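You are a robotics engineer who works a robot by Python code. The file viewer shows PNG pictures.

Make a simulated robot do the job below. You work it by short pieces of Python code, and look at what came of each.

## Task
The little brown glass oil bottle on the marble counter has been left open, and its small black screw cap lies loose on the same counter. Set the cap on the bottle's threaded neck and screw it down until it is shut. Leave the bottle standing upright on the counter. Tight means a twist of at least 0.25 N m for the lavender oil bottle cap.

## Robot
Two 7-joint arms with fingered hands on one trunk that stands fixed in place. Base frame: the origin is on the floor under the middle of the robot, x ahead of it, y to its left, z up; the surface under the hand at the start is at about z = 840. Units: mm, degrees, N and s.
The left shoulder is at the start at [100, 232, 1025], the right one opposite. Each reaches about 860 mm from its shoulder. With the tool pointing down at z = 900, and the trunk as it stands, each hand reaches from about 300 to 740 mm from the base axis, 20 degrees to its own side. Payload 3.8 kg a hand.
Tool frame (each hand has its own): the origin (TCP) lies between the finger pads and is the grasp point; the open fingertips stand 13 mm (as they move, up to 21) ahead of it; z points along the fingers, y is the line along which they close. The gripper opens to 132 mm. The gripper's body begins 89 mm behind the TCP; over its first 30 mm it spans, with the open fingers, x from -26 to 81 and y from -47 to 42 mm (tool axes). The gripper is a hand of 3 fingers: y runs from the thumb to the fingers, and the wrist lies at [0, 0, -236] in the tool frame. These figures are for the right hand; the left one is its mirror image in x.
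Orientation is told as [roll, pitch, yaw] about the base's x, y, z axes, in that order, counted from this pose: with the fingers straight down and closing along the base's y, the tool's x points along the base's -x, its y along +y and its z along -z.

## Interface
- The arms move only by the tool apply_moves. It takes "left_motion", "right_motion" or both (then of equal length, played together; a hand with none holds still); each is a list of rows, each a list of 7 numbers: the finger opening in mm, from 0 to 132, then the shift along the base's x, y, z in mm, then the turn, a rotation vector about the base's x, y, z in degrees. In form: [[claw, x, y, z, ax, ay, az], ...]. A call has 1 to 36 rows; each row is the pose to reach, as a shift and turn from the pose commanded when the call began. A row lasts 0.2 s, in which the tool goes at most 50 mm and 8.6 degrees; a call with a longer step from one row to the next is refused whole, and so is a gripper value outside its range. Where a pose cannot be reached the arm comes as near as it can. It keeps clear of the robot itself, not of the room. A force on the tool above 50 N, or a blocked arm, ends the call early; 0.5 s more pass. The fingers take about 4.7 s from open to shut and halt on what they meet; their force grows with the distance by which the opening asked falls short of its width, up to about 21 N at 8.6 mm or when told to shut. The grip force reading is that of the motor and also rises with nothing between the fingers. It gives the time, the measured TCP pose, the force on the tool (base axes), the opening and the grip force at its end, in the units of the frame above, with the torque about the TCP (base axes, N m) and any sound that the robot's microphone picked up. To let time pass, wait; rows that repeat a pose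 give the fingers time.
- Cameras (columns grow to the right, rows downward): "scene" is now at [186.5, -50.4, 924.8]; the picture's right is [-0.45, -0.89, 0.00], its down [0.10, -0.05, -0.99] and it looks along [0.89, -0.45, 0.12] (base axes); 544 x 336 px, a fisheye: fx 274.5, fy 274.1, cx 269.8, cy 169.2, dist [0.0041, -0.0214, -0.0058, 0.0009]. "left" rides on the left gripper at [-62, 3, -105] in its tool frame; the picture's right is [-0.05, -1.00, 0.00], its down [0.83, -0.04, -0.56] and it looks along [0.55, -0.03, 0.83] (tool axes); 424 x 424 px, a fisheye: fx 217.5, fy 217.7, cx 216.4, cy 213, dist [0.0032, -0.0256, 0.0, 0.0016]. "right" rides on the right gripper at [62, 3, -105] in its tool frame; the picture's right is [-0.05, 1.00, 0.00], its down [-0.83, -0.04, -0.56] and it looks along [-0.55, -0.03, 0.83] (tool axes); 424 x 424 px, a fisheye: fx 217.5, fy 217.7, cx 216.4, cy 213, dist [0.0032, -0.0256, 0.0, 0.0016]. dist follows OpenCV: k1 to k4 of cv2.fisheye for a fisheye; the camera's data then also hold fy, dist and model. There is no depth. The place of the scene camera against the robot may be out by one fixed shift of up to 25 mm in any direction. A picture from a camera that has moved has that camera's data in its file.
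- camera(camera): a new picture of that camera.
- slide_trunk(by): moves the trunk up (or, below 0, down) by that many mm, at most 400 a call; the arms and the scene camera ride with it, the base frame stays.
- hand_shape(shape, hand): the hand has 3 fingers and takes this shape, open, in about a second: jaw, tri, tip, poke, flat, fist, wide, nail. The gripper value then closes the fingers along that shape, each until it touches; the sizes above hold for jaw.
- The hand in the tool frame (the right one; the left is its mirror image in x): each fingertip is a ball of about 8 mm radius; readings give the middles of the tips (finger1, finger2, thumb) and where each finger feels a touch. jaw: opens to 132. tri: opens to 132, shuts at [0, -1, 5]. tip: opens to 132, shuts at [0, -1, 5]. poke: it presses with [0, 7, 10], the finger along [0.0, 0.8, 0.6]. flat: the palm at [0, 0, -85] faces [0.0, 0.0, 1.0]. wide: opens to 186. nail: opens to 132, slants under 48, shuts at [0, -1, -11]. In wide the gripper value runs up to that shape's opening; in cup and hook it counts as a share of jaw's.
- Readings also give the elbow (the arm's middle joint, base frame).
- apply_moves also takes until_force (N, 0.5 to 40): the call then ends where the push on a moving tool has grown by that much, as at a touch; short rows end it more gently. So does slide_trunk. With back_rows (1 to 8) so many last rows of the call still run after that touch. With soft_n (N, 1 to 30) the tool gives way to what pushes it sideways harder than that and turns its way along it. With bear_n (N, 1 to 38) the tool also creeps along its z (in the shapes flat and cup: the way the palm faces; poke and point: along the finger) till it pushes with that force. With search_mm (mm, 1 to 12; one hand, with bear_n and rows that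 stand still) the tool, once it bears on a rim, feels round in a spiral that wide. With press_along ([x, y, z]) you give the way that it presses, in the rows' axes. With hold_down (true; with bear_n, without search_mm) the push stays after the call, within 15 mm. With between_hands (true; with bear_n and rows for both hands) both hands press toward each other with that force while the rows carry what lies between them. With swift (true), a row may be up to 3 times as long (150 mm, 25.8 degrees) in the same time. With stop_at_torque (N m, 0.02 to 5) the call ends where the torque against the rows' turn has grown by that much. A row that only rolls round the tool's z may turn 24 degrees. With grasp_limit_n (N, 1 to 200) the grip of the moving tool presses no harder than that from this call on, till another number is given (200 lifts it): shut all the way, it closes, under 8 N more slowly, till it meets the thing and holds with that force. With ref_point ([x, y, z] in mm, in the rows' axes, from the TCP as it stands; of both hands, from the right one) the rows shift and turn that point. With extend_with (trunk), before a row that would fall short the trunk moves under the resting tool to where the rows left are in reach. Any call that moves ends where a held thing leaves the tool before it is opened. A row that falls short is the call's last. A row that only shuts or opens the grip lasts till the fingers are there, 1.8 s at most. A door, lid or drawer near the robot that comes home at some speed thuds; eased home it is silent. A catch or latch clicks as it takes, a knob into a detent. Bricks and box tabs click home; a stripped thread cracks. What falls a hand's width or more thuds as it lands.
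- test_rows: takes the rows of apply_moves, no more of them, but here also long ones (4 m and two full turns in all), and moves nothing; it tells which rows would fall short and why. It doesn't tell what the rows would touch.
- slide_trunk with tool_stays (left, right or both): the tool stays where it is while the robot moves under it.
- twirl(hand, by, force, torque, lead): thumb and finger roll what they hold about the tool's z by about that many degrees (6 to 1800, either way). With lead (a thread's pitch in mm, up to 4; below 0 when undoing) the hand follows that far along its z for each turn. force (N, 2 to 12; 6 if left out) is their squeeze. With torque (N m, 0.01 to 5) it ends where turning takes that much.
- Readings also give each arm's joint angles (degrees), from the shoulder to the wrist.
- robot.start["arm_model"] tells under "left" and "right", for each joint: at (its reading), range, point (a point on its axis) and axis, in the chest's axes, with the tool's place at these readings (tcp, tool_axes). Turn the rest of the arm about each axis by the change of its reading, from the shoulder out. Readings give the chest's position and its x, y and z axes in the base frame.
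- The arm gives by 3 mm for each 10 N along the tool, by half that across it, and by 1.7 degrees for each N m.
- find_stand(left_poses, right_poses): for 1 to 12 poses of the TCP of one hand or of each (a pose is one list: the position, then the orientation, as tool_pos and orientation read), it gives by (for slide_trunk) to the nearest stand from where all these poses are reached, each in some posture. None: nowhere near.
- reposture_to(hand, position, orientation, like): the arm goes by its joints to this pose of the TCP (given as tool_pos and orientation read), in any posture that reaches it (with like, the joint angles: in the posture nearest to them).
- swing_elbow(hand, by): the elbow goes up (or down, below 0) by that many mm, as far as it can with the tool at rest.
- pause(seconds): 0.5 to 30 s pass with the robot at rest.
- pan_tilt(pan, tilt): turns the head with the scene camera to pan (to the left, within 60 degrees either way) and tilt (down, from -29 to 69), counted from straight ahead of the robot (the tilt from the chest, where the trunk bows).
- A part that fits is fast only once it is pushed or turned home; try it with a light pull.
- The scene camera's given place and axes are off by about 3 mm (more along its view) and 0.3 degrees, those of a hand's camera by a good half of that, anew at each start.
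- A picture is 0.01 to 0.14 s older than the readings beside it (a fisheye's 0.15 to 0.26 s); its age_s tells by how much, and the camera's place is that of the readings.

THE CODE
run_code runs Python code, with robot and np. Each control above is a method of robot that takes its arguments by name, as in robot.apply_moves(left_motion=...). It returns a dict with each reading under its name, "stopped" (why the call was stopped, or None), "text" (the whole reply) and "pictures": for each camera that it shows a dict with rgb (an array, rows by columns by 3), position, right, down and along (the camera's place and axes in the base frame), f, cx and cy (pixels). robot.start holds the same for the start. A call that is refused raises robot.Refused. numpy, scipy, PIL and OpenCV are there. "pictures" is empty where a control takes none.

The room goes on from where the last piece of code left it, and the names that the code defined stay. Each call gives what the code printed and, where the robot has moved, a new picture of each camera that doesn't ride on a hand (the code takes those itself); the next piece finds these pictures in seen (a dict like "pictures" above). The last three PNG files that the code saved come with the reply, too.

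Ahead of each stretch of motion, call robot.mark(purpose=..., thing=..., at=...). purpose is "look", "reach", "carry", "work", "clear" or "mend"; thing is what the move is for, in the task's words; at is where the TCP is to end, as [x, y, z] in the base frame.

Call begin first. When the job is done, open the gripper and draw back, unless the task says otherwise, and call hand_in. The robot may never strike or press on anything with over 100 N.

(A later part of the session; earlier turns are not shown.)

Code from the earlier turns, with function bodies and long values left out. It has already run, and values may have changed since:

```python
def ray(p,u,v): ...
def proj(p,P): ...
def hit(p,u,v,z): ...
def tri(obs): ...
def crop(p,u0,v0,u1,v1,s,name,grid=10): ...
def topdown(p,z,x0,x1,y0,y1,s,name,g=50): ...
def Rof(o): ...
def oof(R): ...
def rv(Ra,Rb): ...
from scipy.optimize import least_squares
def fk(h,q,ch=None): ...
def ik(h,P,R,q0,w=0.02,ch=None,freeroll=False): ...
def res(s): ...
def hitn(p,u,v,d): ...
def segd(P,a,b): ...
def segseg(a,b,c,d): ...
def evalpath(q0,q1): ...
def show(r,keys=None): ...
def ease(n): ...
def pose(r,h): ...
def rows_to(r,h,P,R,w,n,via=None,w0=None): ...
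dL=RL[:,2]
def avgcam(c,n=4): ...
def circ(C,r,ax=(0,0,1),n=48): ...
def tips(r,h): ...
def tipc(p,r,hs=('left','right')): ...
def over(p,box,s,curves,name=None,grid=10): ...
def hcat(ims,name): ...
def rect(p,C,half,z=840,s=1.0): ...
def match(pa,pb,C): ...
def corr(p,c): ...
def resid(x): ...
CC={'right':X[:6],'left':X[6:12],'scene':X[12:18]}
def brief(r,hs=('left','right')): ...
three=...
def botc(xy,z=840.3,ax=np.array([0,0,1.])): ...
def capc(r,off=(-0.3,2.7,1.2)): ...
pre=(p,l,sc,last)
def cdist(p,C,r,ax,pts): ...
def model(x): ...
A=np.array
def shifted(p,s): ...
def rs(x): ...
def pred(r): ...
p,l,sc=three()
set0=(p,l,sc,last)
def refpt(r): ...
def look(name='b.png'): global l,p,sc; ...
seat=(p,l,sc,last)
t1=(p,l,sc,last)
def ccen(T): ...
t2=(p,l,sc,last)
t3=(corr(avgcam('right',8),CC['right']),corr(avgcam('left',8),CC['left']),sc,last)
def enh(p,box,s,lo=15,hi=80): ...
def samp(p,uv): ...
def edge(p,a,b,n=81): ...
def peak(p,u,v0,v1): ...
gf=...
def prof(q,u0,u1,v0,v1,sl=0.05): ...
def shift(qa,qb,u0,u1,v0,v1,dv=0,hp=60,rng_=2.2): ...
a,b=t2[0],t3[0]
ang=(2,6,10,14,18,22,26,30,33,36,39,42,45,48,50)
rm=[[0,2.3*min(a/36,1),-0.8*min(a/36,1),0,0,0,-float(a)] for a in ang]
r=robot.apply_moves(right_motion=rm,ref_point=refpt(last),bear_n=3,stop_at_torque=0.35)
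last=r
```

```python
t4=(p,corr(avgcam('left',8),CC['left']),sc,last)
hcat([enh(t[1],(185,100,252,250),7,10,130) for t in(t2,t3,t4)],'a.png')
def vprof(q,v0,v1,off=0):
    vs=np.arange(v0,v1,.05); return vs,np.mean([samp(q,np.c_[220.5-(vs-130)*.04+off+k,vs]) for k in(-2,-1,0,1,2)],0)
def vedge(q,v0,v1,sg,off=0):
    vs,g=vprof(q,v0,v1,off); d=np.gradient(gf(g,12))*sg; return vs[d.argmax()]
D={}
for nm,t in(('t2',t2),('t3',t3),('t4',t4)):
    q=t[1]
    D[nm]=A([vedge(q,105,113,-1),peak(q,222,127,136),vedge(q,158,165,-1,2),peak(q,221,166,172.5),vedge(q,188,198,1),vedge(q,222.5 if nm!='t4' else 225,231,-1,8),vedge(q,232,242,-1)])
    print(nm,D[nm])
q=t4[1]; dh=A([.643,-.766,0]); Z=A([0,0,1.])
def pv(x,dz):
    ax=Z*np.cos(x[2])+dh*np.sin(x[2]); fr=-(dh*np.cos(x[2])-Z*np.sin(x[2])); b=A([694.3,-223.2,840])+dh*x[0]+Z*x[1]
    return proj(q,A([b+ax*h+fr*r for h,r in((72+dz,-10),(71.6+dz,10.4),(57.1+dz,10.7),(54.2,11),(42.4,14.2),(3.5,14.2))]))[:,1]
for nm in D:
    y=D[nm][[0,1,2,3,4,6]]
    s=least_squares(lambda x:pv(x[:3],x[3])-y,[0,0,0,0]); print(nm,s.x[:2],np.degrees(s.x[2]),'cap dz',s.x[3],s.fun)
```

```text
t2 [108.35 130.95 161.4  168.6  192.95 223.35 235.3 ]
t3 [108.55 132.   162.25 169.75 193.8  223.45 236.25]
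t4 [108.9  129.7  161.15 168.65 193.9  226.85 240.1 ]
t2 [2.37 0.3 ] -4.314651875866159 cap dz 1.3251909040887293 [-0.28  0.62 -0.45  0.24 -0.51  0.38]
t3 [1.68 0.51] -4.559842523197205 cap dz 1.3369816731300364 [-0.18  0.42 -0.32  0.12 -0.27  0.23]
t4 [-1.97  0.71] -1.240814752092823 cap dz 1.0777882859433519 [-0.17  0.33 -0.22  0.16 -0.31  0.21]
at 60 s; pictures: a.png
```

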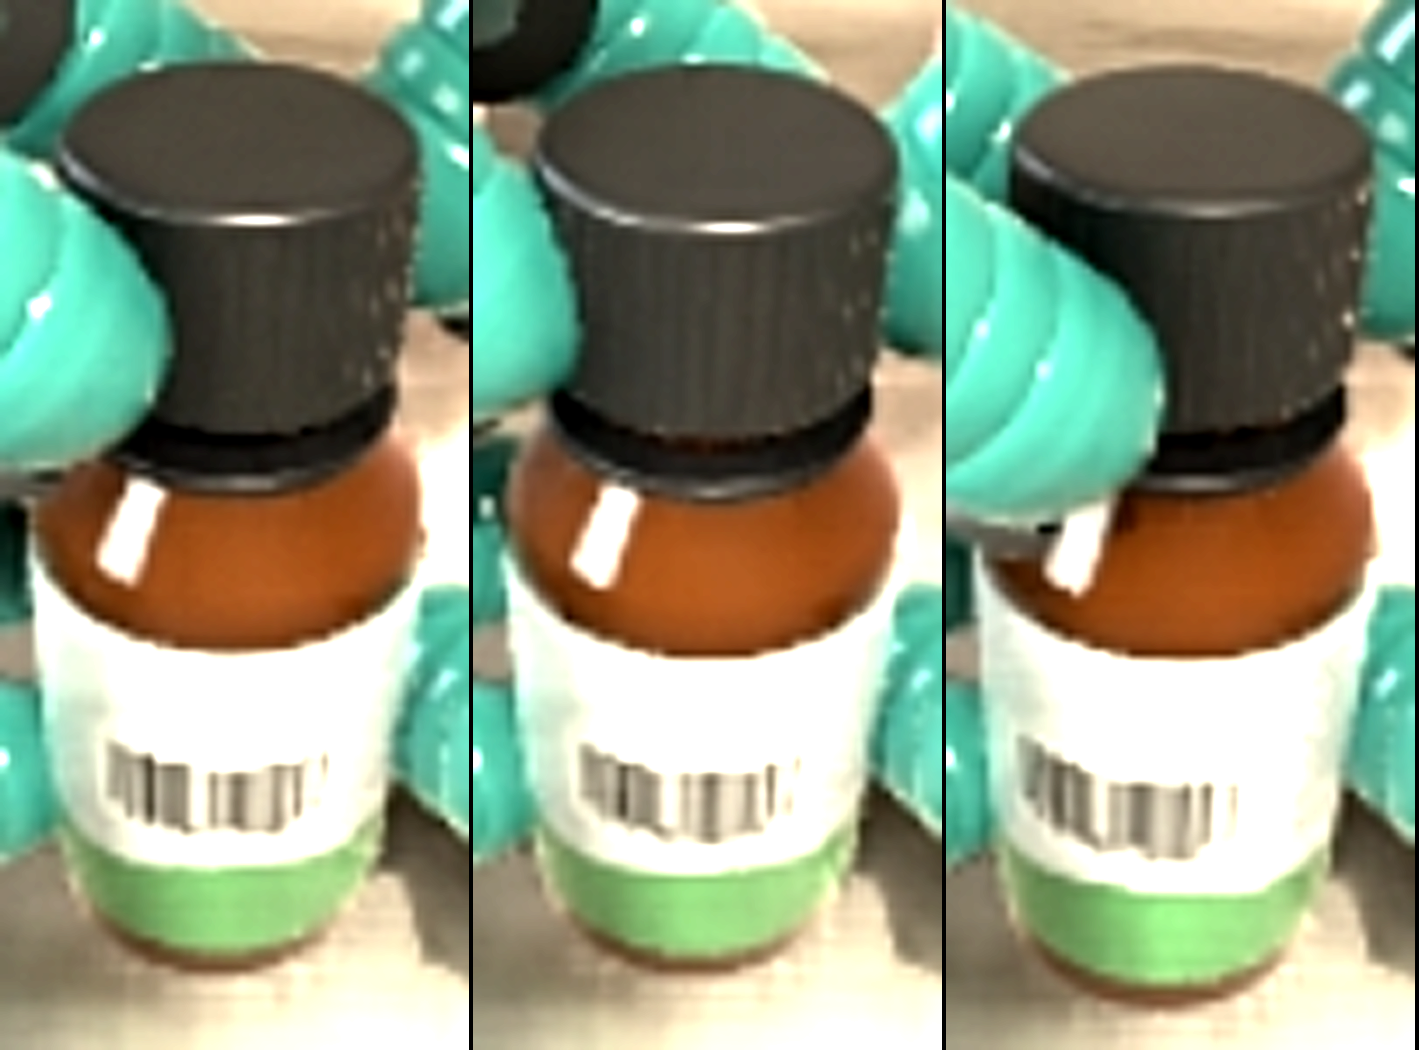

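```python
def vp(q,u0,v0,v1,sg,w=2):
    vs=np.arange(v0,v1,.05); g=np.mean([samp(q,np.c_[np.full_like(vs,u0+k),vs]) for k in range(-w,w+1)],0)
    d=gf(g,6) if sg==0 else np.gradient(gf(g,12))*sg
    return vs[d.argmax()]
q0_=set0[1]; q1_=t1[1]; qs=seat[1]
D['set0']=A([vp(q0_,224,98,105,-1),vp(q0_,227,116,124,0),vp(q0_,225,147,154,-1),vp(q0_,224,161,167,0),vp(q0_,223,184,194,1),0,vp(q0_,217,231,240,-1)])
D['t1']=A([vp(q1_,221,102,110,-1),vp(q1_,225,120,127,0,1),np.nan,np.nan,vp(q1_,220,182,192,1),0,vp(q1_,217,231,240,-1)])
D['seat']=A([vp(qs,222,102,110,-1),np.nan,np.nan,np.nan,vp(qs,221,182,193,1),0,vp(qs,217,231,240,-1)])
# common model: refine feature heights/radii with the full sets, base height tied to tilt
names=['set0','seat','t1','t2','t3','t4']
def pv2(x,dz,g):
    ax=Z*np.cos(x[1])+dh*np.sin(x[1]); fr=-(dh*np.cos(x[1])-Z*np.sin(x[1])); b=A([694.3,-223.2,840+x[2]+12*abs(np.sin(x[1]-g[7]))+g[6]])+dh*x[0]
    return proj(q,A([b+ax*(h+e)+fr*r for (h,r),e in zip(((72+dz,-10),(71.6+dz,10.4),(57.1+dz,10.7),(54.2,11),(42.4,14.2),(3.5,14.2)),g)]))[:,1]
def rs(x):
    g=x[:8]; out=list(g[:6]/.7)+[g[6]/1.5,g[7]/.02]
    for i,nm in enumerate(names):
        y=D[nm][[0,1,2,3,4,6]]; v=x[8+4*i:12+4*i]; e=(pv2(v[:3],v[3],g)-y)/.2; out+=list(e[~np.isnan(e)])+[v[2]/.25]
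    return A(out)
s=least_squares(rs,np.zeros(8+4*len(names))+1e-3); sd=np.sqrt(np.diag(np.linalg.inv(s.jac.T@s.jac)))
print(s.x[:8],np.sqrt(np.mean(s.fun**2)))
for i,nm in enumerate(names):
    v=s.x[8+4*i:12+4*i]; print(nm,D[nm],'shift %.1f tilt %.1f z %.2f capdz %.2f'%(v[0],np.degrees(v[1]),v[2],v[3]))
print('scene: neck top',vp(pre[2],232,194,202,-1,1),'cap top',[vp(t[2],u,193,201,-1,1) for t,u in((seat,233),(t2,230.5),(t3,229.5),(t4,230.5))])
```

```text
[ 0.34  0.41  0.38 -0.73 -0.87  0.92  0.95 -0.01] 0.8894866399654804
set0 [101.45 119.9  150.1  164.75 189.35   0.   234.5 ] shift 1.6 tilt -0.7 z -0.40 capdz 3.27
seat [106.45    nan    nan    nan 188.7    0.   234.65] shift 1.1 tilt -0.5 z 0.05 capdz 0.17
t1 [106.15 123.85    nan    nan 187.45   0.   234.75] shift 0.5 tilt 0.8 z -0.03 capdz -0.03
t2 [108.35 130.95 161.4  168.6  192.95 223.35 235.3 ] shift 0.9 tilt -3.6 z 0.01 capdz -0.12
t3 [108.55 132.   162.25 169.75 193.8  223.45 236.25] shift 0.3 tilt -3.8 z 0.06 capdz -0.07
t4 [108.9  129.7  161.15 168.65 193.9  226.85 240.1 ] shift -3.0 tilt -0.3 z 0.36 capdz -0.10
scene: neck top 198.65000000000106 cap top [np.float64(197.20000000000095), np.float64(197.350000000001), np.float64(197.55000000000103), np.float64(197.30000000000098)]
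at 60 s; pictures: none, as the robot has not moved
```

```python
robot.mark(purpose='clear',thing='little brown glass oil bottle',at=[620,-260,1010])
rm=[[0,0,0,0,0,0,7],[42,0,0,0,0,0,7],[42,0,0,6,0,0,7],[42,0,0,18,0,0,7],[42,-1,0,30,0,0,7],[42,-4,-2,40,0,0,7],[42,-7,-3,46,0,0,7],[42,-8,-4,48,0,0,7]]
lm=[[w,0,0,0,0,0,0] for w in (0,0,26,31,37,43,49,54)]
t=robot.test_rows(left_motion=lm,right_motion=rm); print(t['text'])
if 'every row' in t['text']:
    r=robot.apply_moves(left_motion=lm,right_motion=rm); brief(r); last=r
    look(); crop(l,0,0,424,424,2,'a.png',0)
```

```text
every row is in reach
left fingertips at the last pose, as now bent (base frame): [[711.0, -218.0, 875.0], [708.0, -211.0, 852.0], [680.0, -235.0, 864.0]]
right fingertips at the last pose, as now bent (base frame): [[681.0, -210.0, 948.0], [700.0, -227.0, 949.0], [681.0, -241.0, 950.0]]
stopped: None
clock: 63.0
left_tool_pos: [691.1, -223.7, 864.0]
left_orientation: [-0.2, -74.9, -50.2]
left_wrist_force: [-0.1, -0.5, 0.1]
left_torque: [-0.01, 0.02, -0.04]
left_width: 53.4
left_grasp_force: 0.1
left_fingertips: [[-12.1, 34.4, 5.1], [12.2, 34.7, 4.7], [-0.6, -35.5, 4.1]]
left_joint angles: [105.9, 24.9, -68.8, 72.5, -156.3, 23.6, -35.9]
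right_tool_pos: [686.5, -230.5, 953.8]
right_orientation: [0.1, -0.4, -23.4]
right_wrist_force: [0.0, 0.6, -0.2]
right_torque: [-0.03, 0.05, 0.0]
right_width: 41.6
right_grasp_force: 0.1
right_fingertips: [[11.9, 28.9, 5.1], [-11.9, 28.5, 4.9], [-0.3, -30.6, 3.5]]
right_joint angles: [137.6, 47.0, -94.2, 36.4, -70.5, 99.7, 132.1]
left joints allow a turn about the tool's z of: [150.0, -300.0]
right joints allow a turn about the tool's z of: [40.0, -300.0]
chest position: [52.8, -0.0, 1012.6]
at 63 s; pictures: scene, b.png, a.png
```

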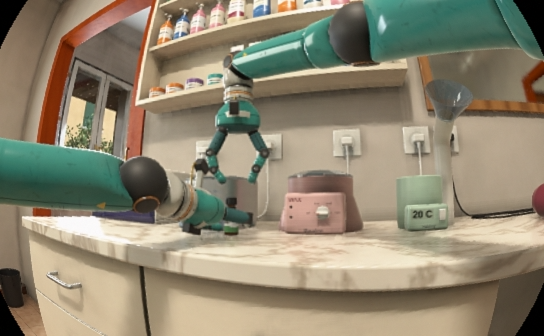

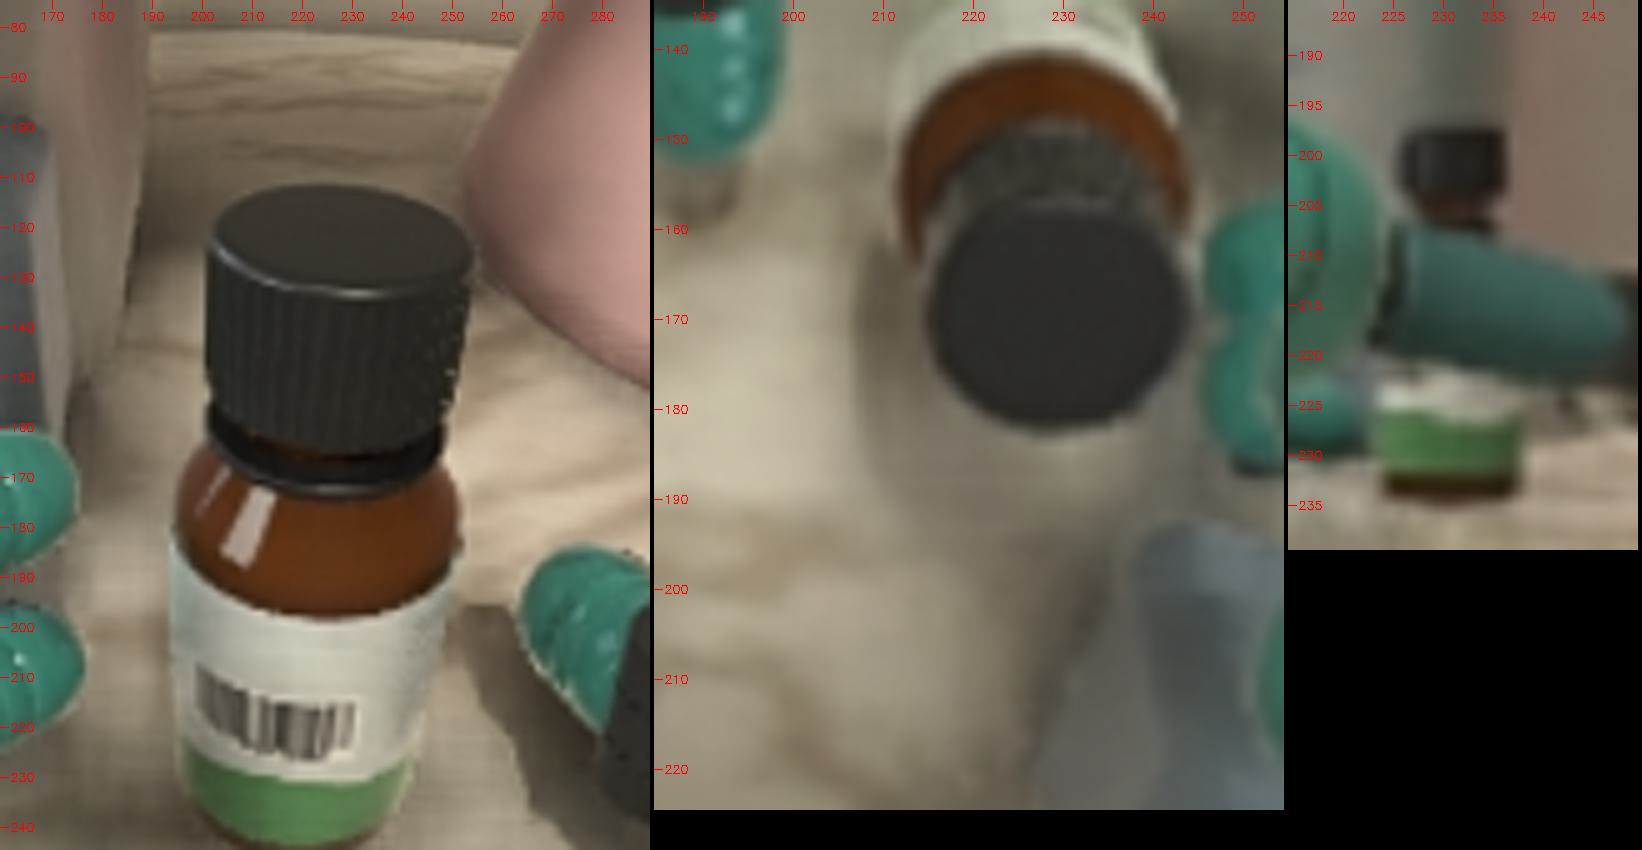

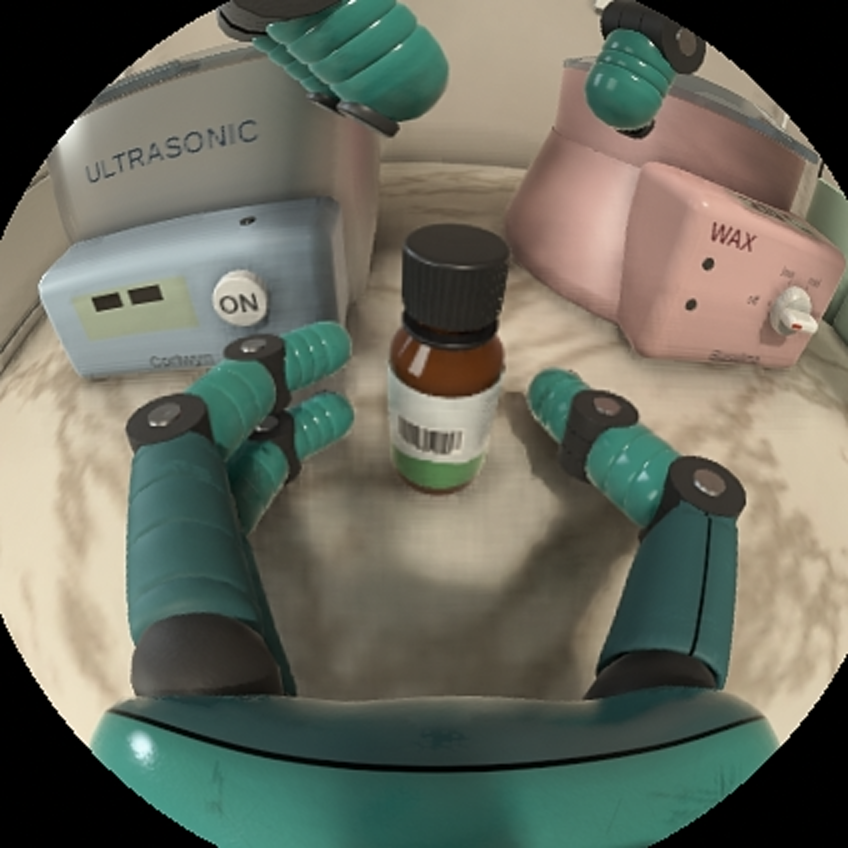

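```python
PL,RLn=pose(last,'left'); PR,RRn=pose(last,'right')
lm=rows_to(last,'left',PL-170*dL,RLn,80,10,w0=54)
rm=rows_to(last,'right',[615,-250,1020],RRn,80,10,w0=42)
t=robot.test_rows(left_motion=lm,right_motion=rm); print(t['text'])
if 'every row' in t['text']:
    robot.mark(purpose='clear',thing='little brown glass oil bottle',at=[615,-250,1020])
    r=robot.apply_moves(left_motion=lm,right_motion=rm); brief(r); last=r
    p,l,sc=three(); crop(l,60,20,400,240,4,'a.png',0); crop(sc,0,0,544,336,3,'b.png',0)
```

```text
every row is in reach
left fingertips at the last pose, as now bent (base frame): [[617.0, -82.0, 919.0], [614.0, -76.0, 896.0], [562.0, -122.0, 907.0]]
right fingertips at the last pose, as now bent (base frame): [[615.0, -218.0, 1015.0], [637.0, -228.0, 1015.0], [602.0, -277.0, 1016.0]]
stopped: None
clock: 65.3
left_tool_pos: [586.2, -96.9, 909.9]
left_orientation: [-0.1, -75.0, -50.1]
left_wrist_force: [0.9, 0.7, 0.1]
left_torque: [0.02, -0.01, -0.02]
left_width: 77.7
left_grasp_force: 0.1
left_fingertips: [[-11.4, 47.2, 5.2], [11.8, 46.8, 4.9], [0.1, -48.5, 4.1]]
left_joint angles: [96.6, 50.6, -61.4, 116.2, -158.2, 40.5, -30.1]
right_tool_pos: [613.9, -250.1, 1019.9]
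right_orientation: [0.1, -0.4, -23.4]
right_wrist_force: [0.5, 0.6, -0.4]
right_torque: [0.0, 0.01, 0.01]
right_width: 78.0
right_grasp_force: 0.1
right_fingertips: [[12.0, 46.5, 4.7], [-11.8, 46.7, 5.3], [0.9, -49.5, 4.3]]
right_joint angles: [145.5, 62.7, -92.2, 61.6, -68.4, 104.5, 143.9]
left joints allow a turn about the tool's z of: [150.0, -250.0]
right joints allow a turn about the tool's z of: [30.0, -310.0]
chest position: [53.3, 1.6, 1012.8]
at 65 s; pictures: scene, a.png, b.png
```

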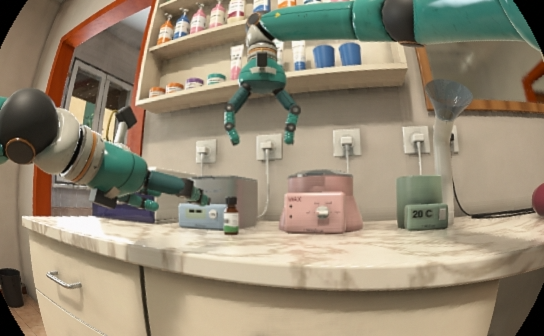

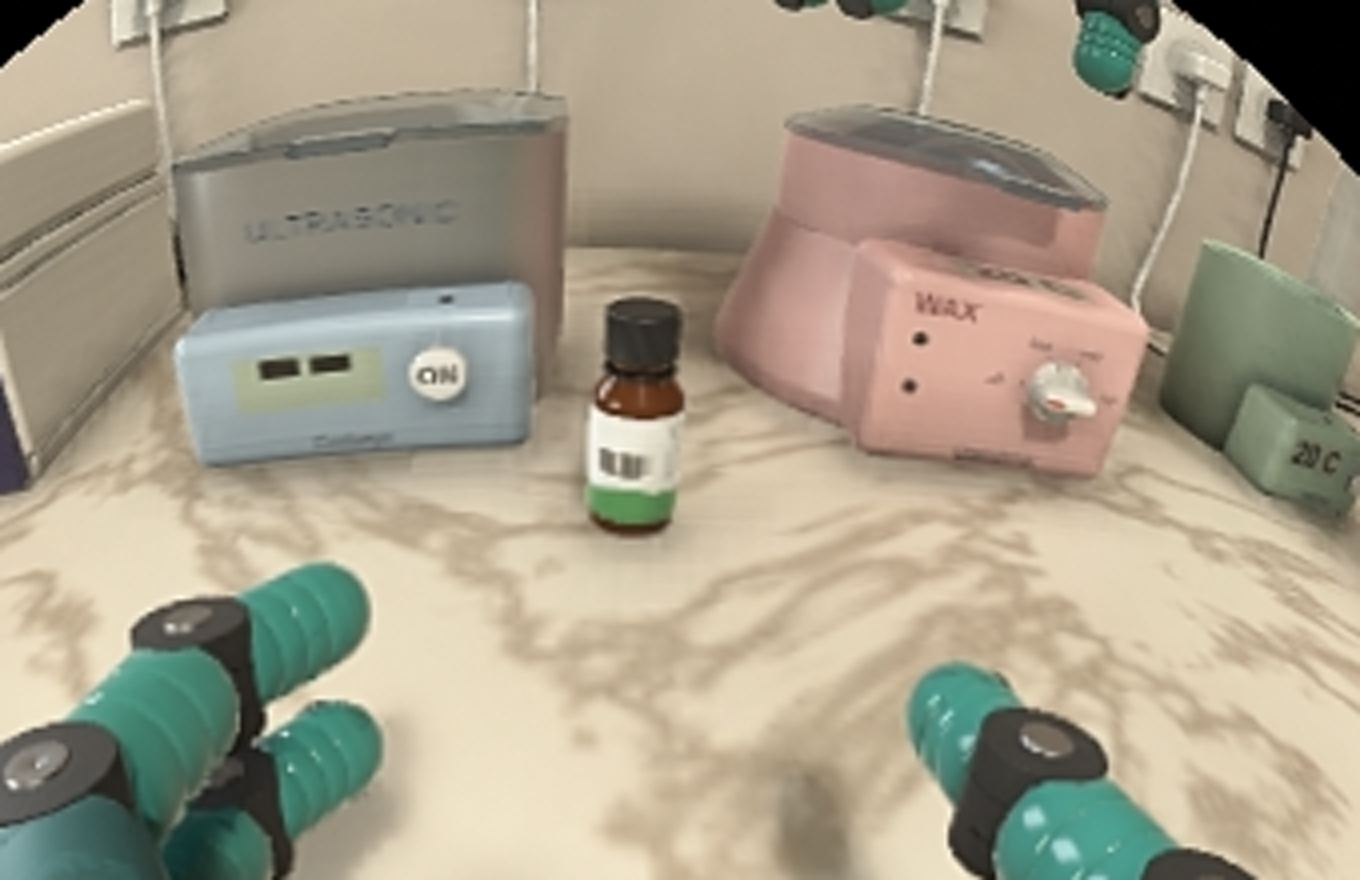

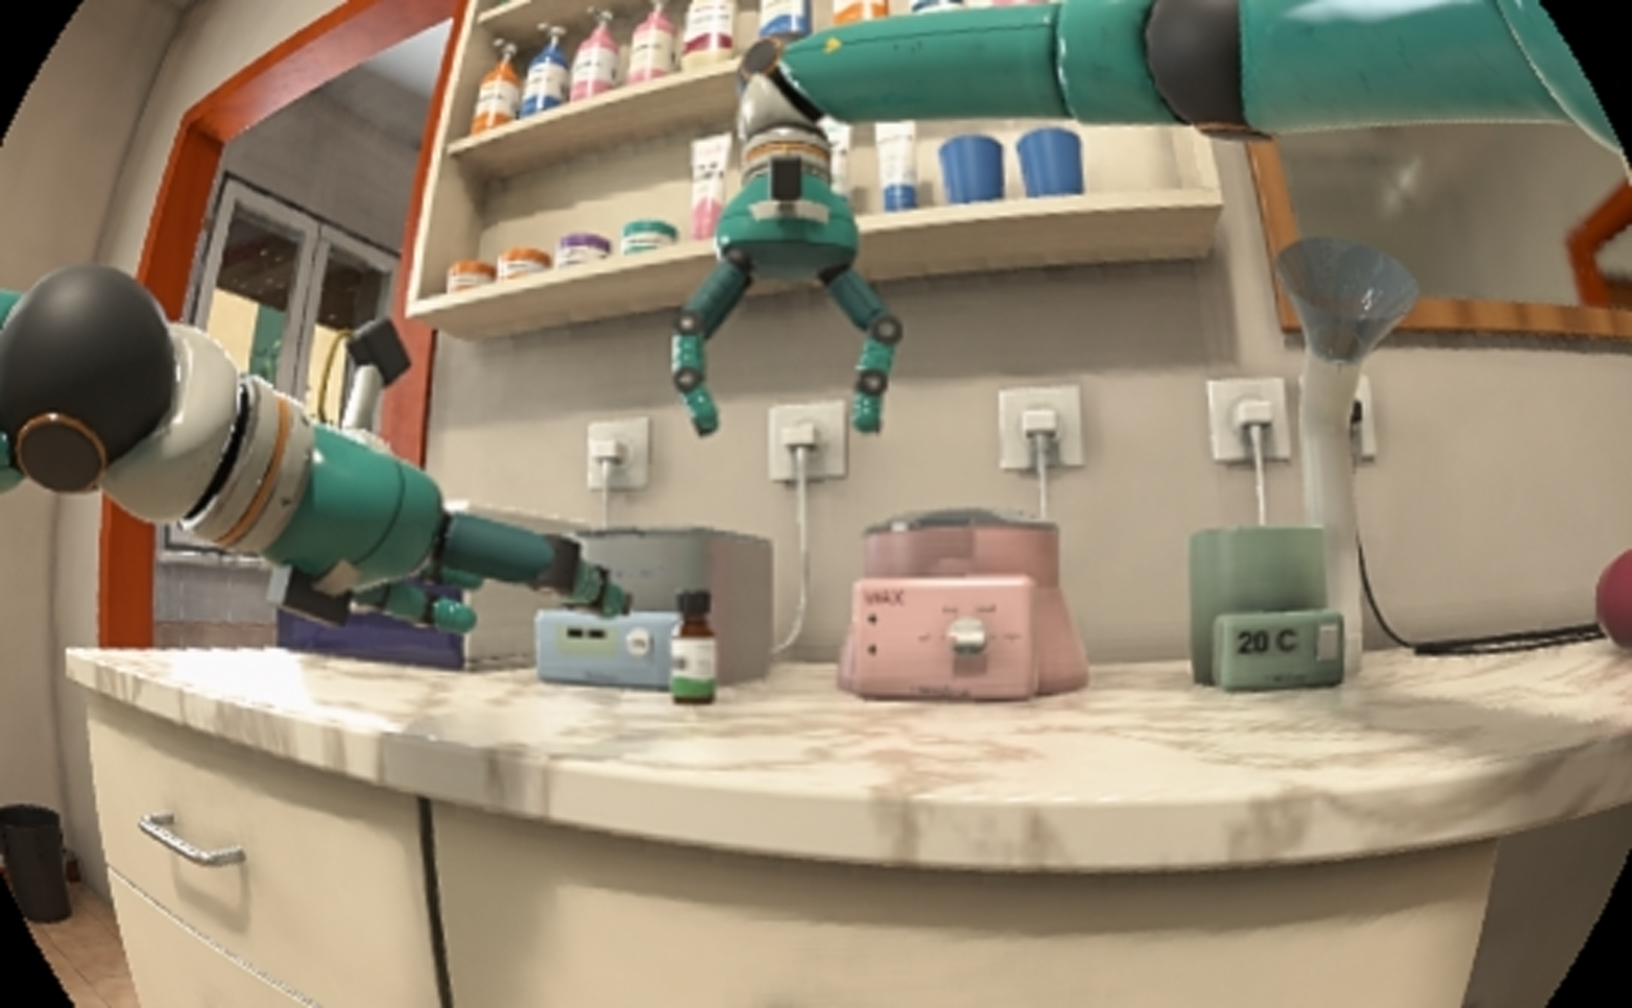

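Request:
hand_in()

```text
Handed in.
```

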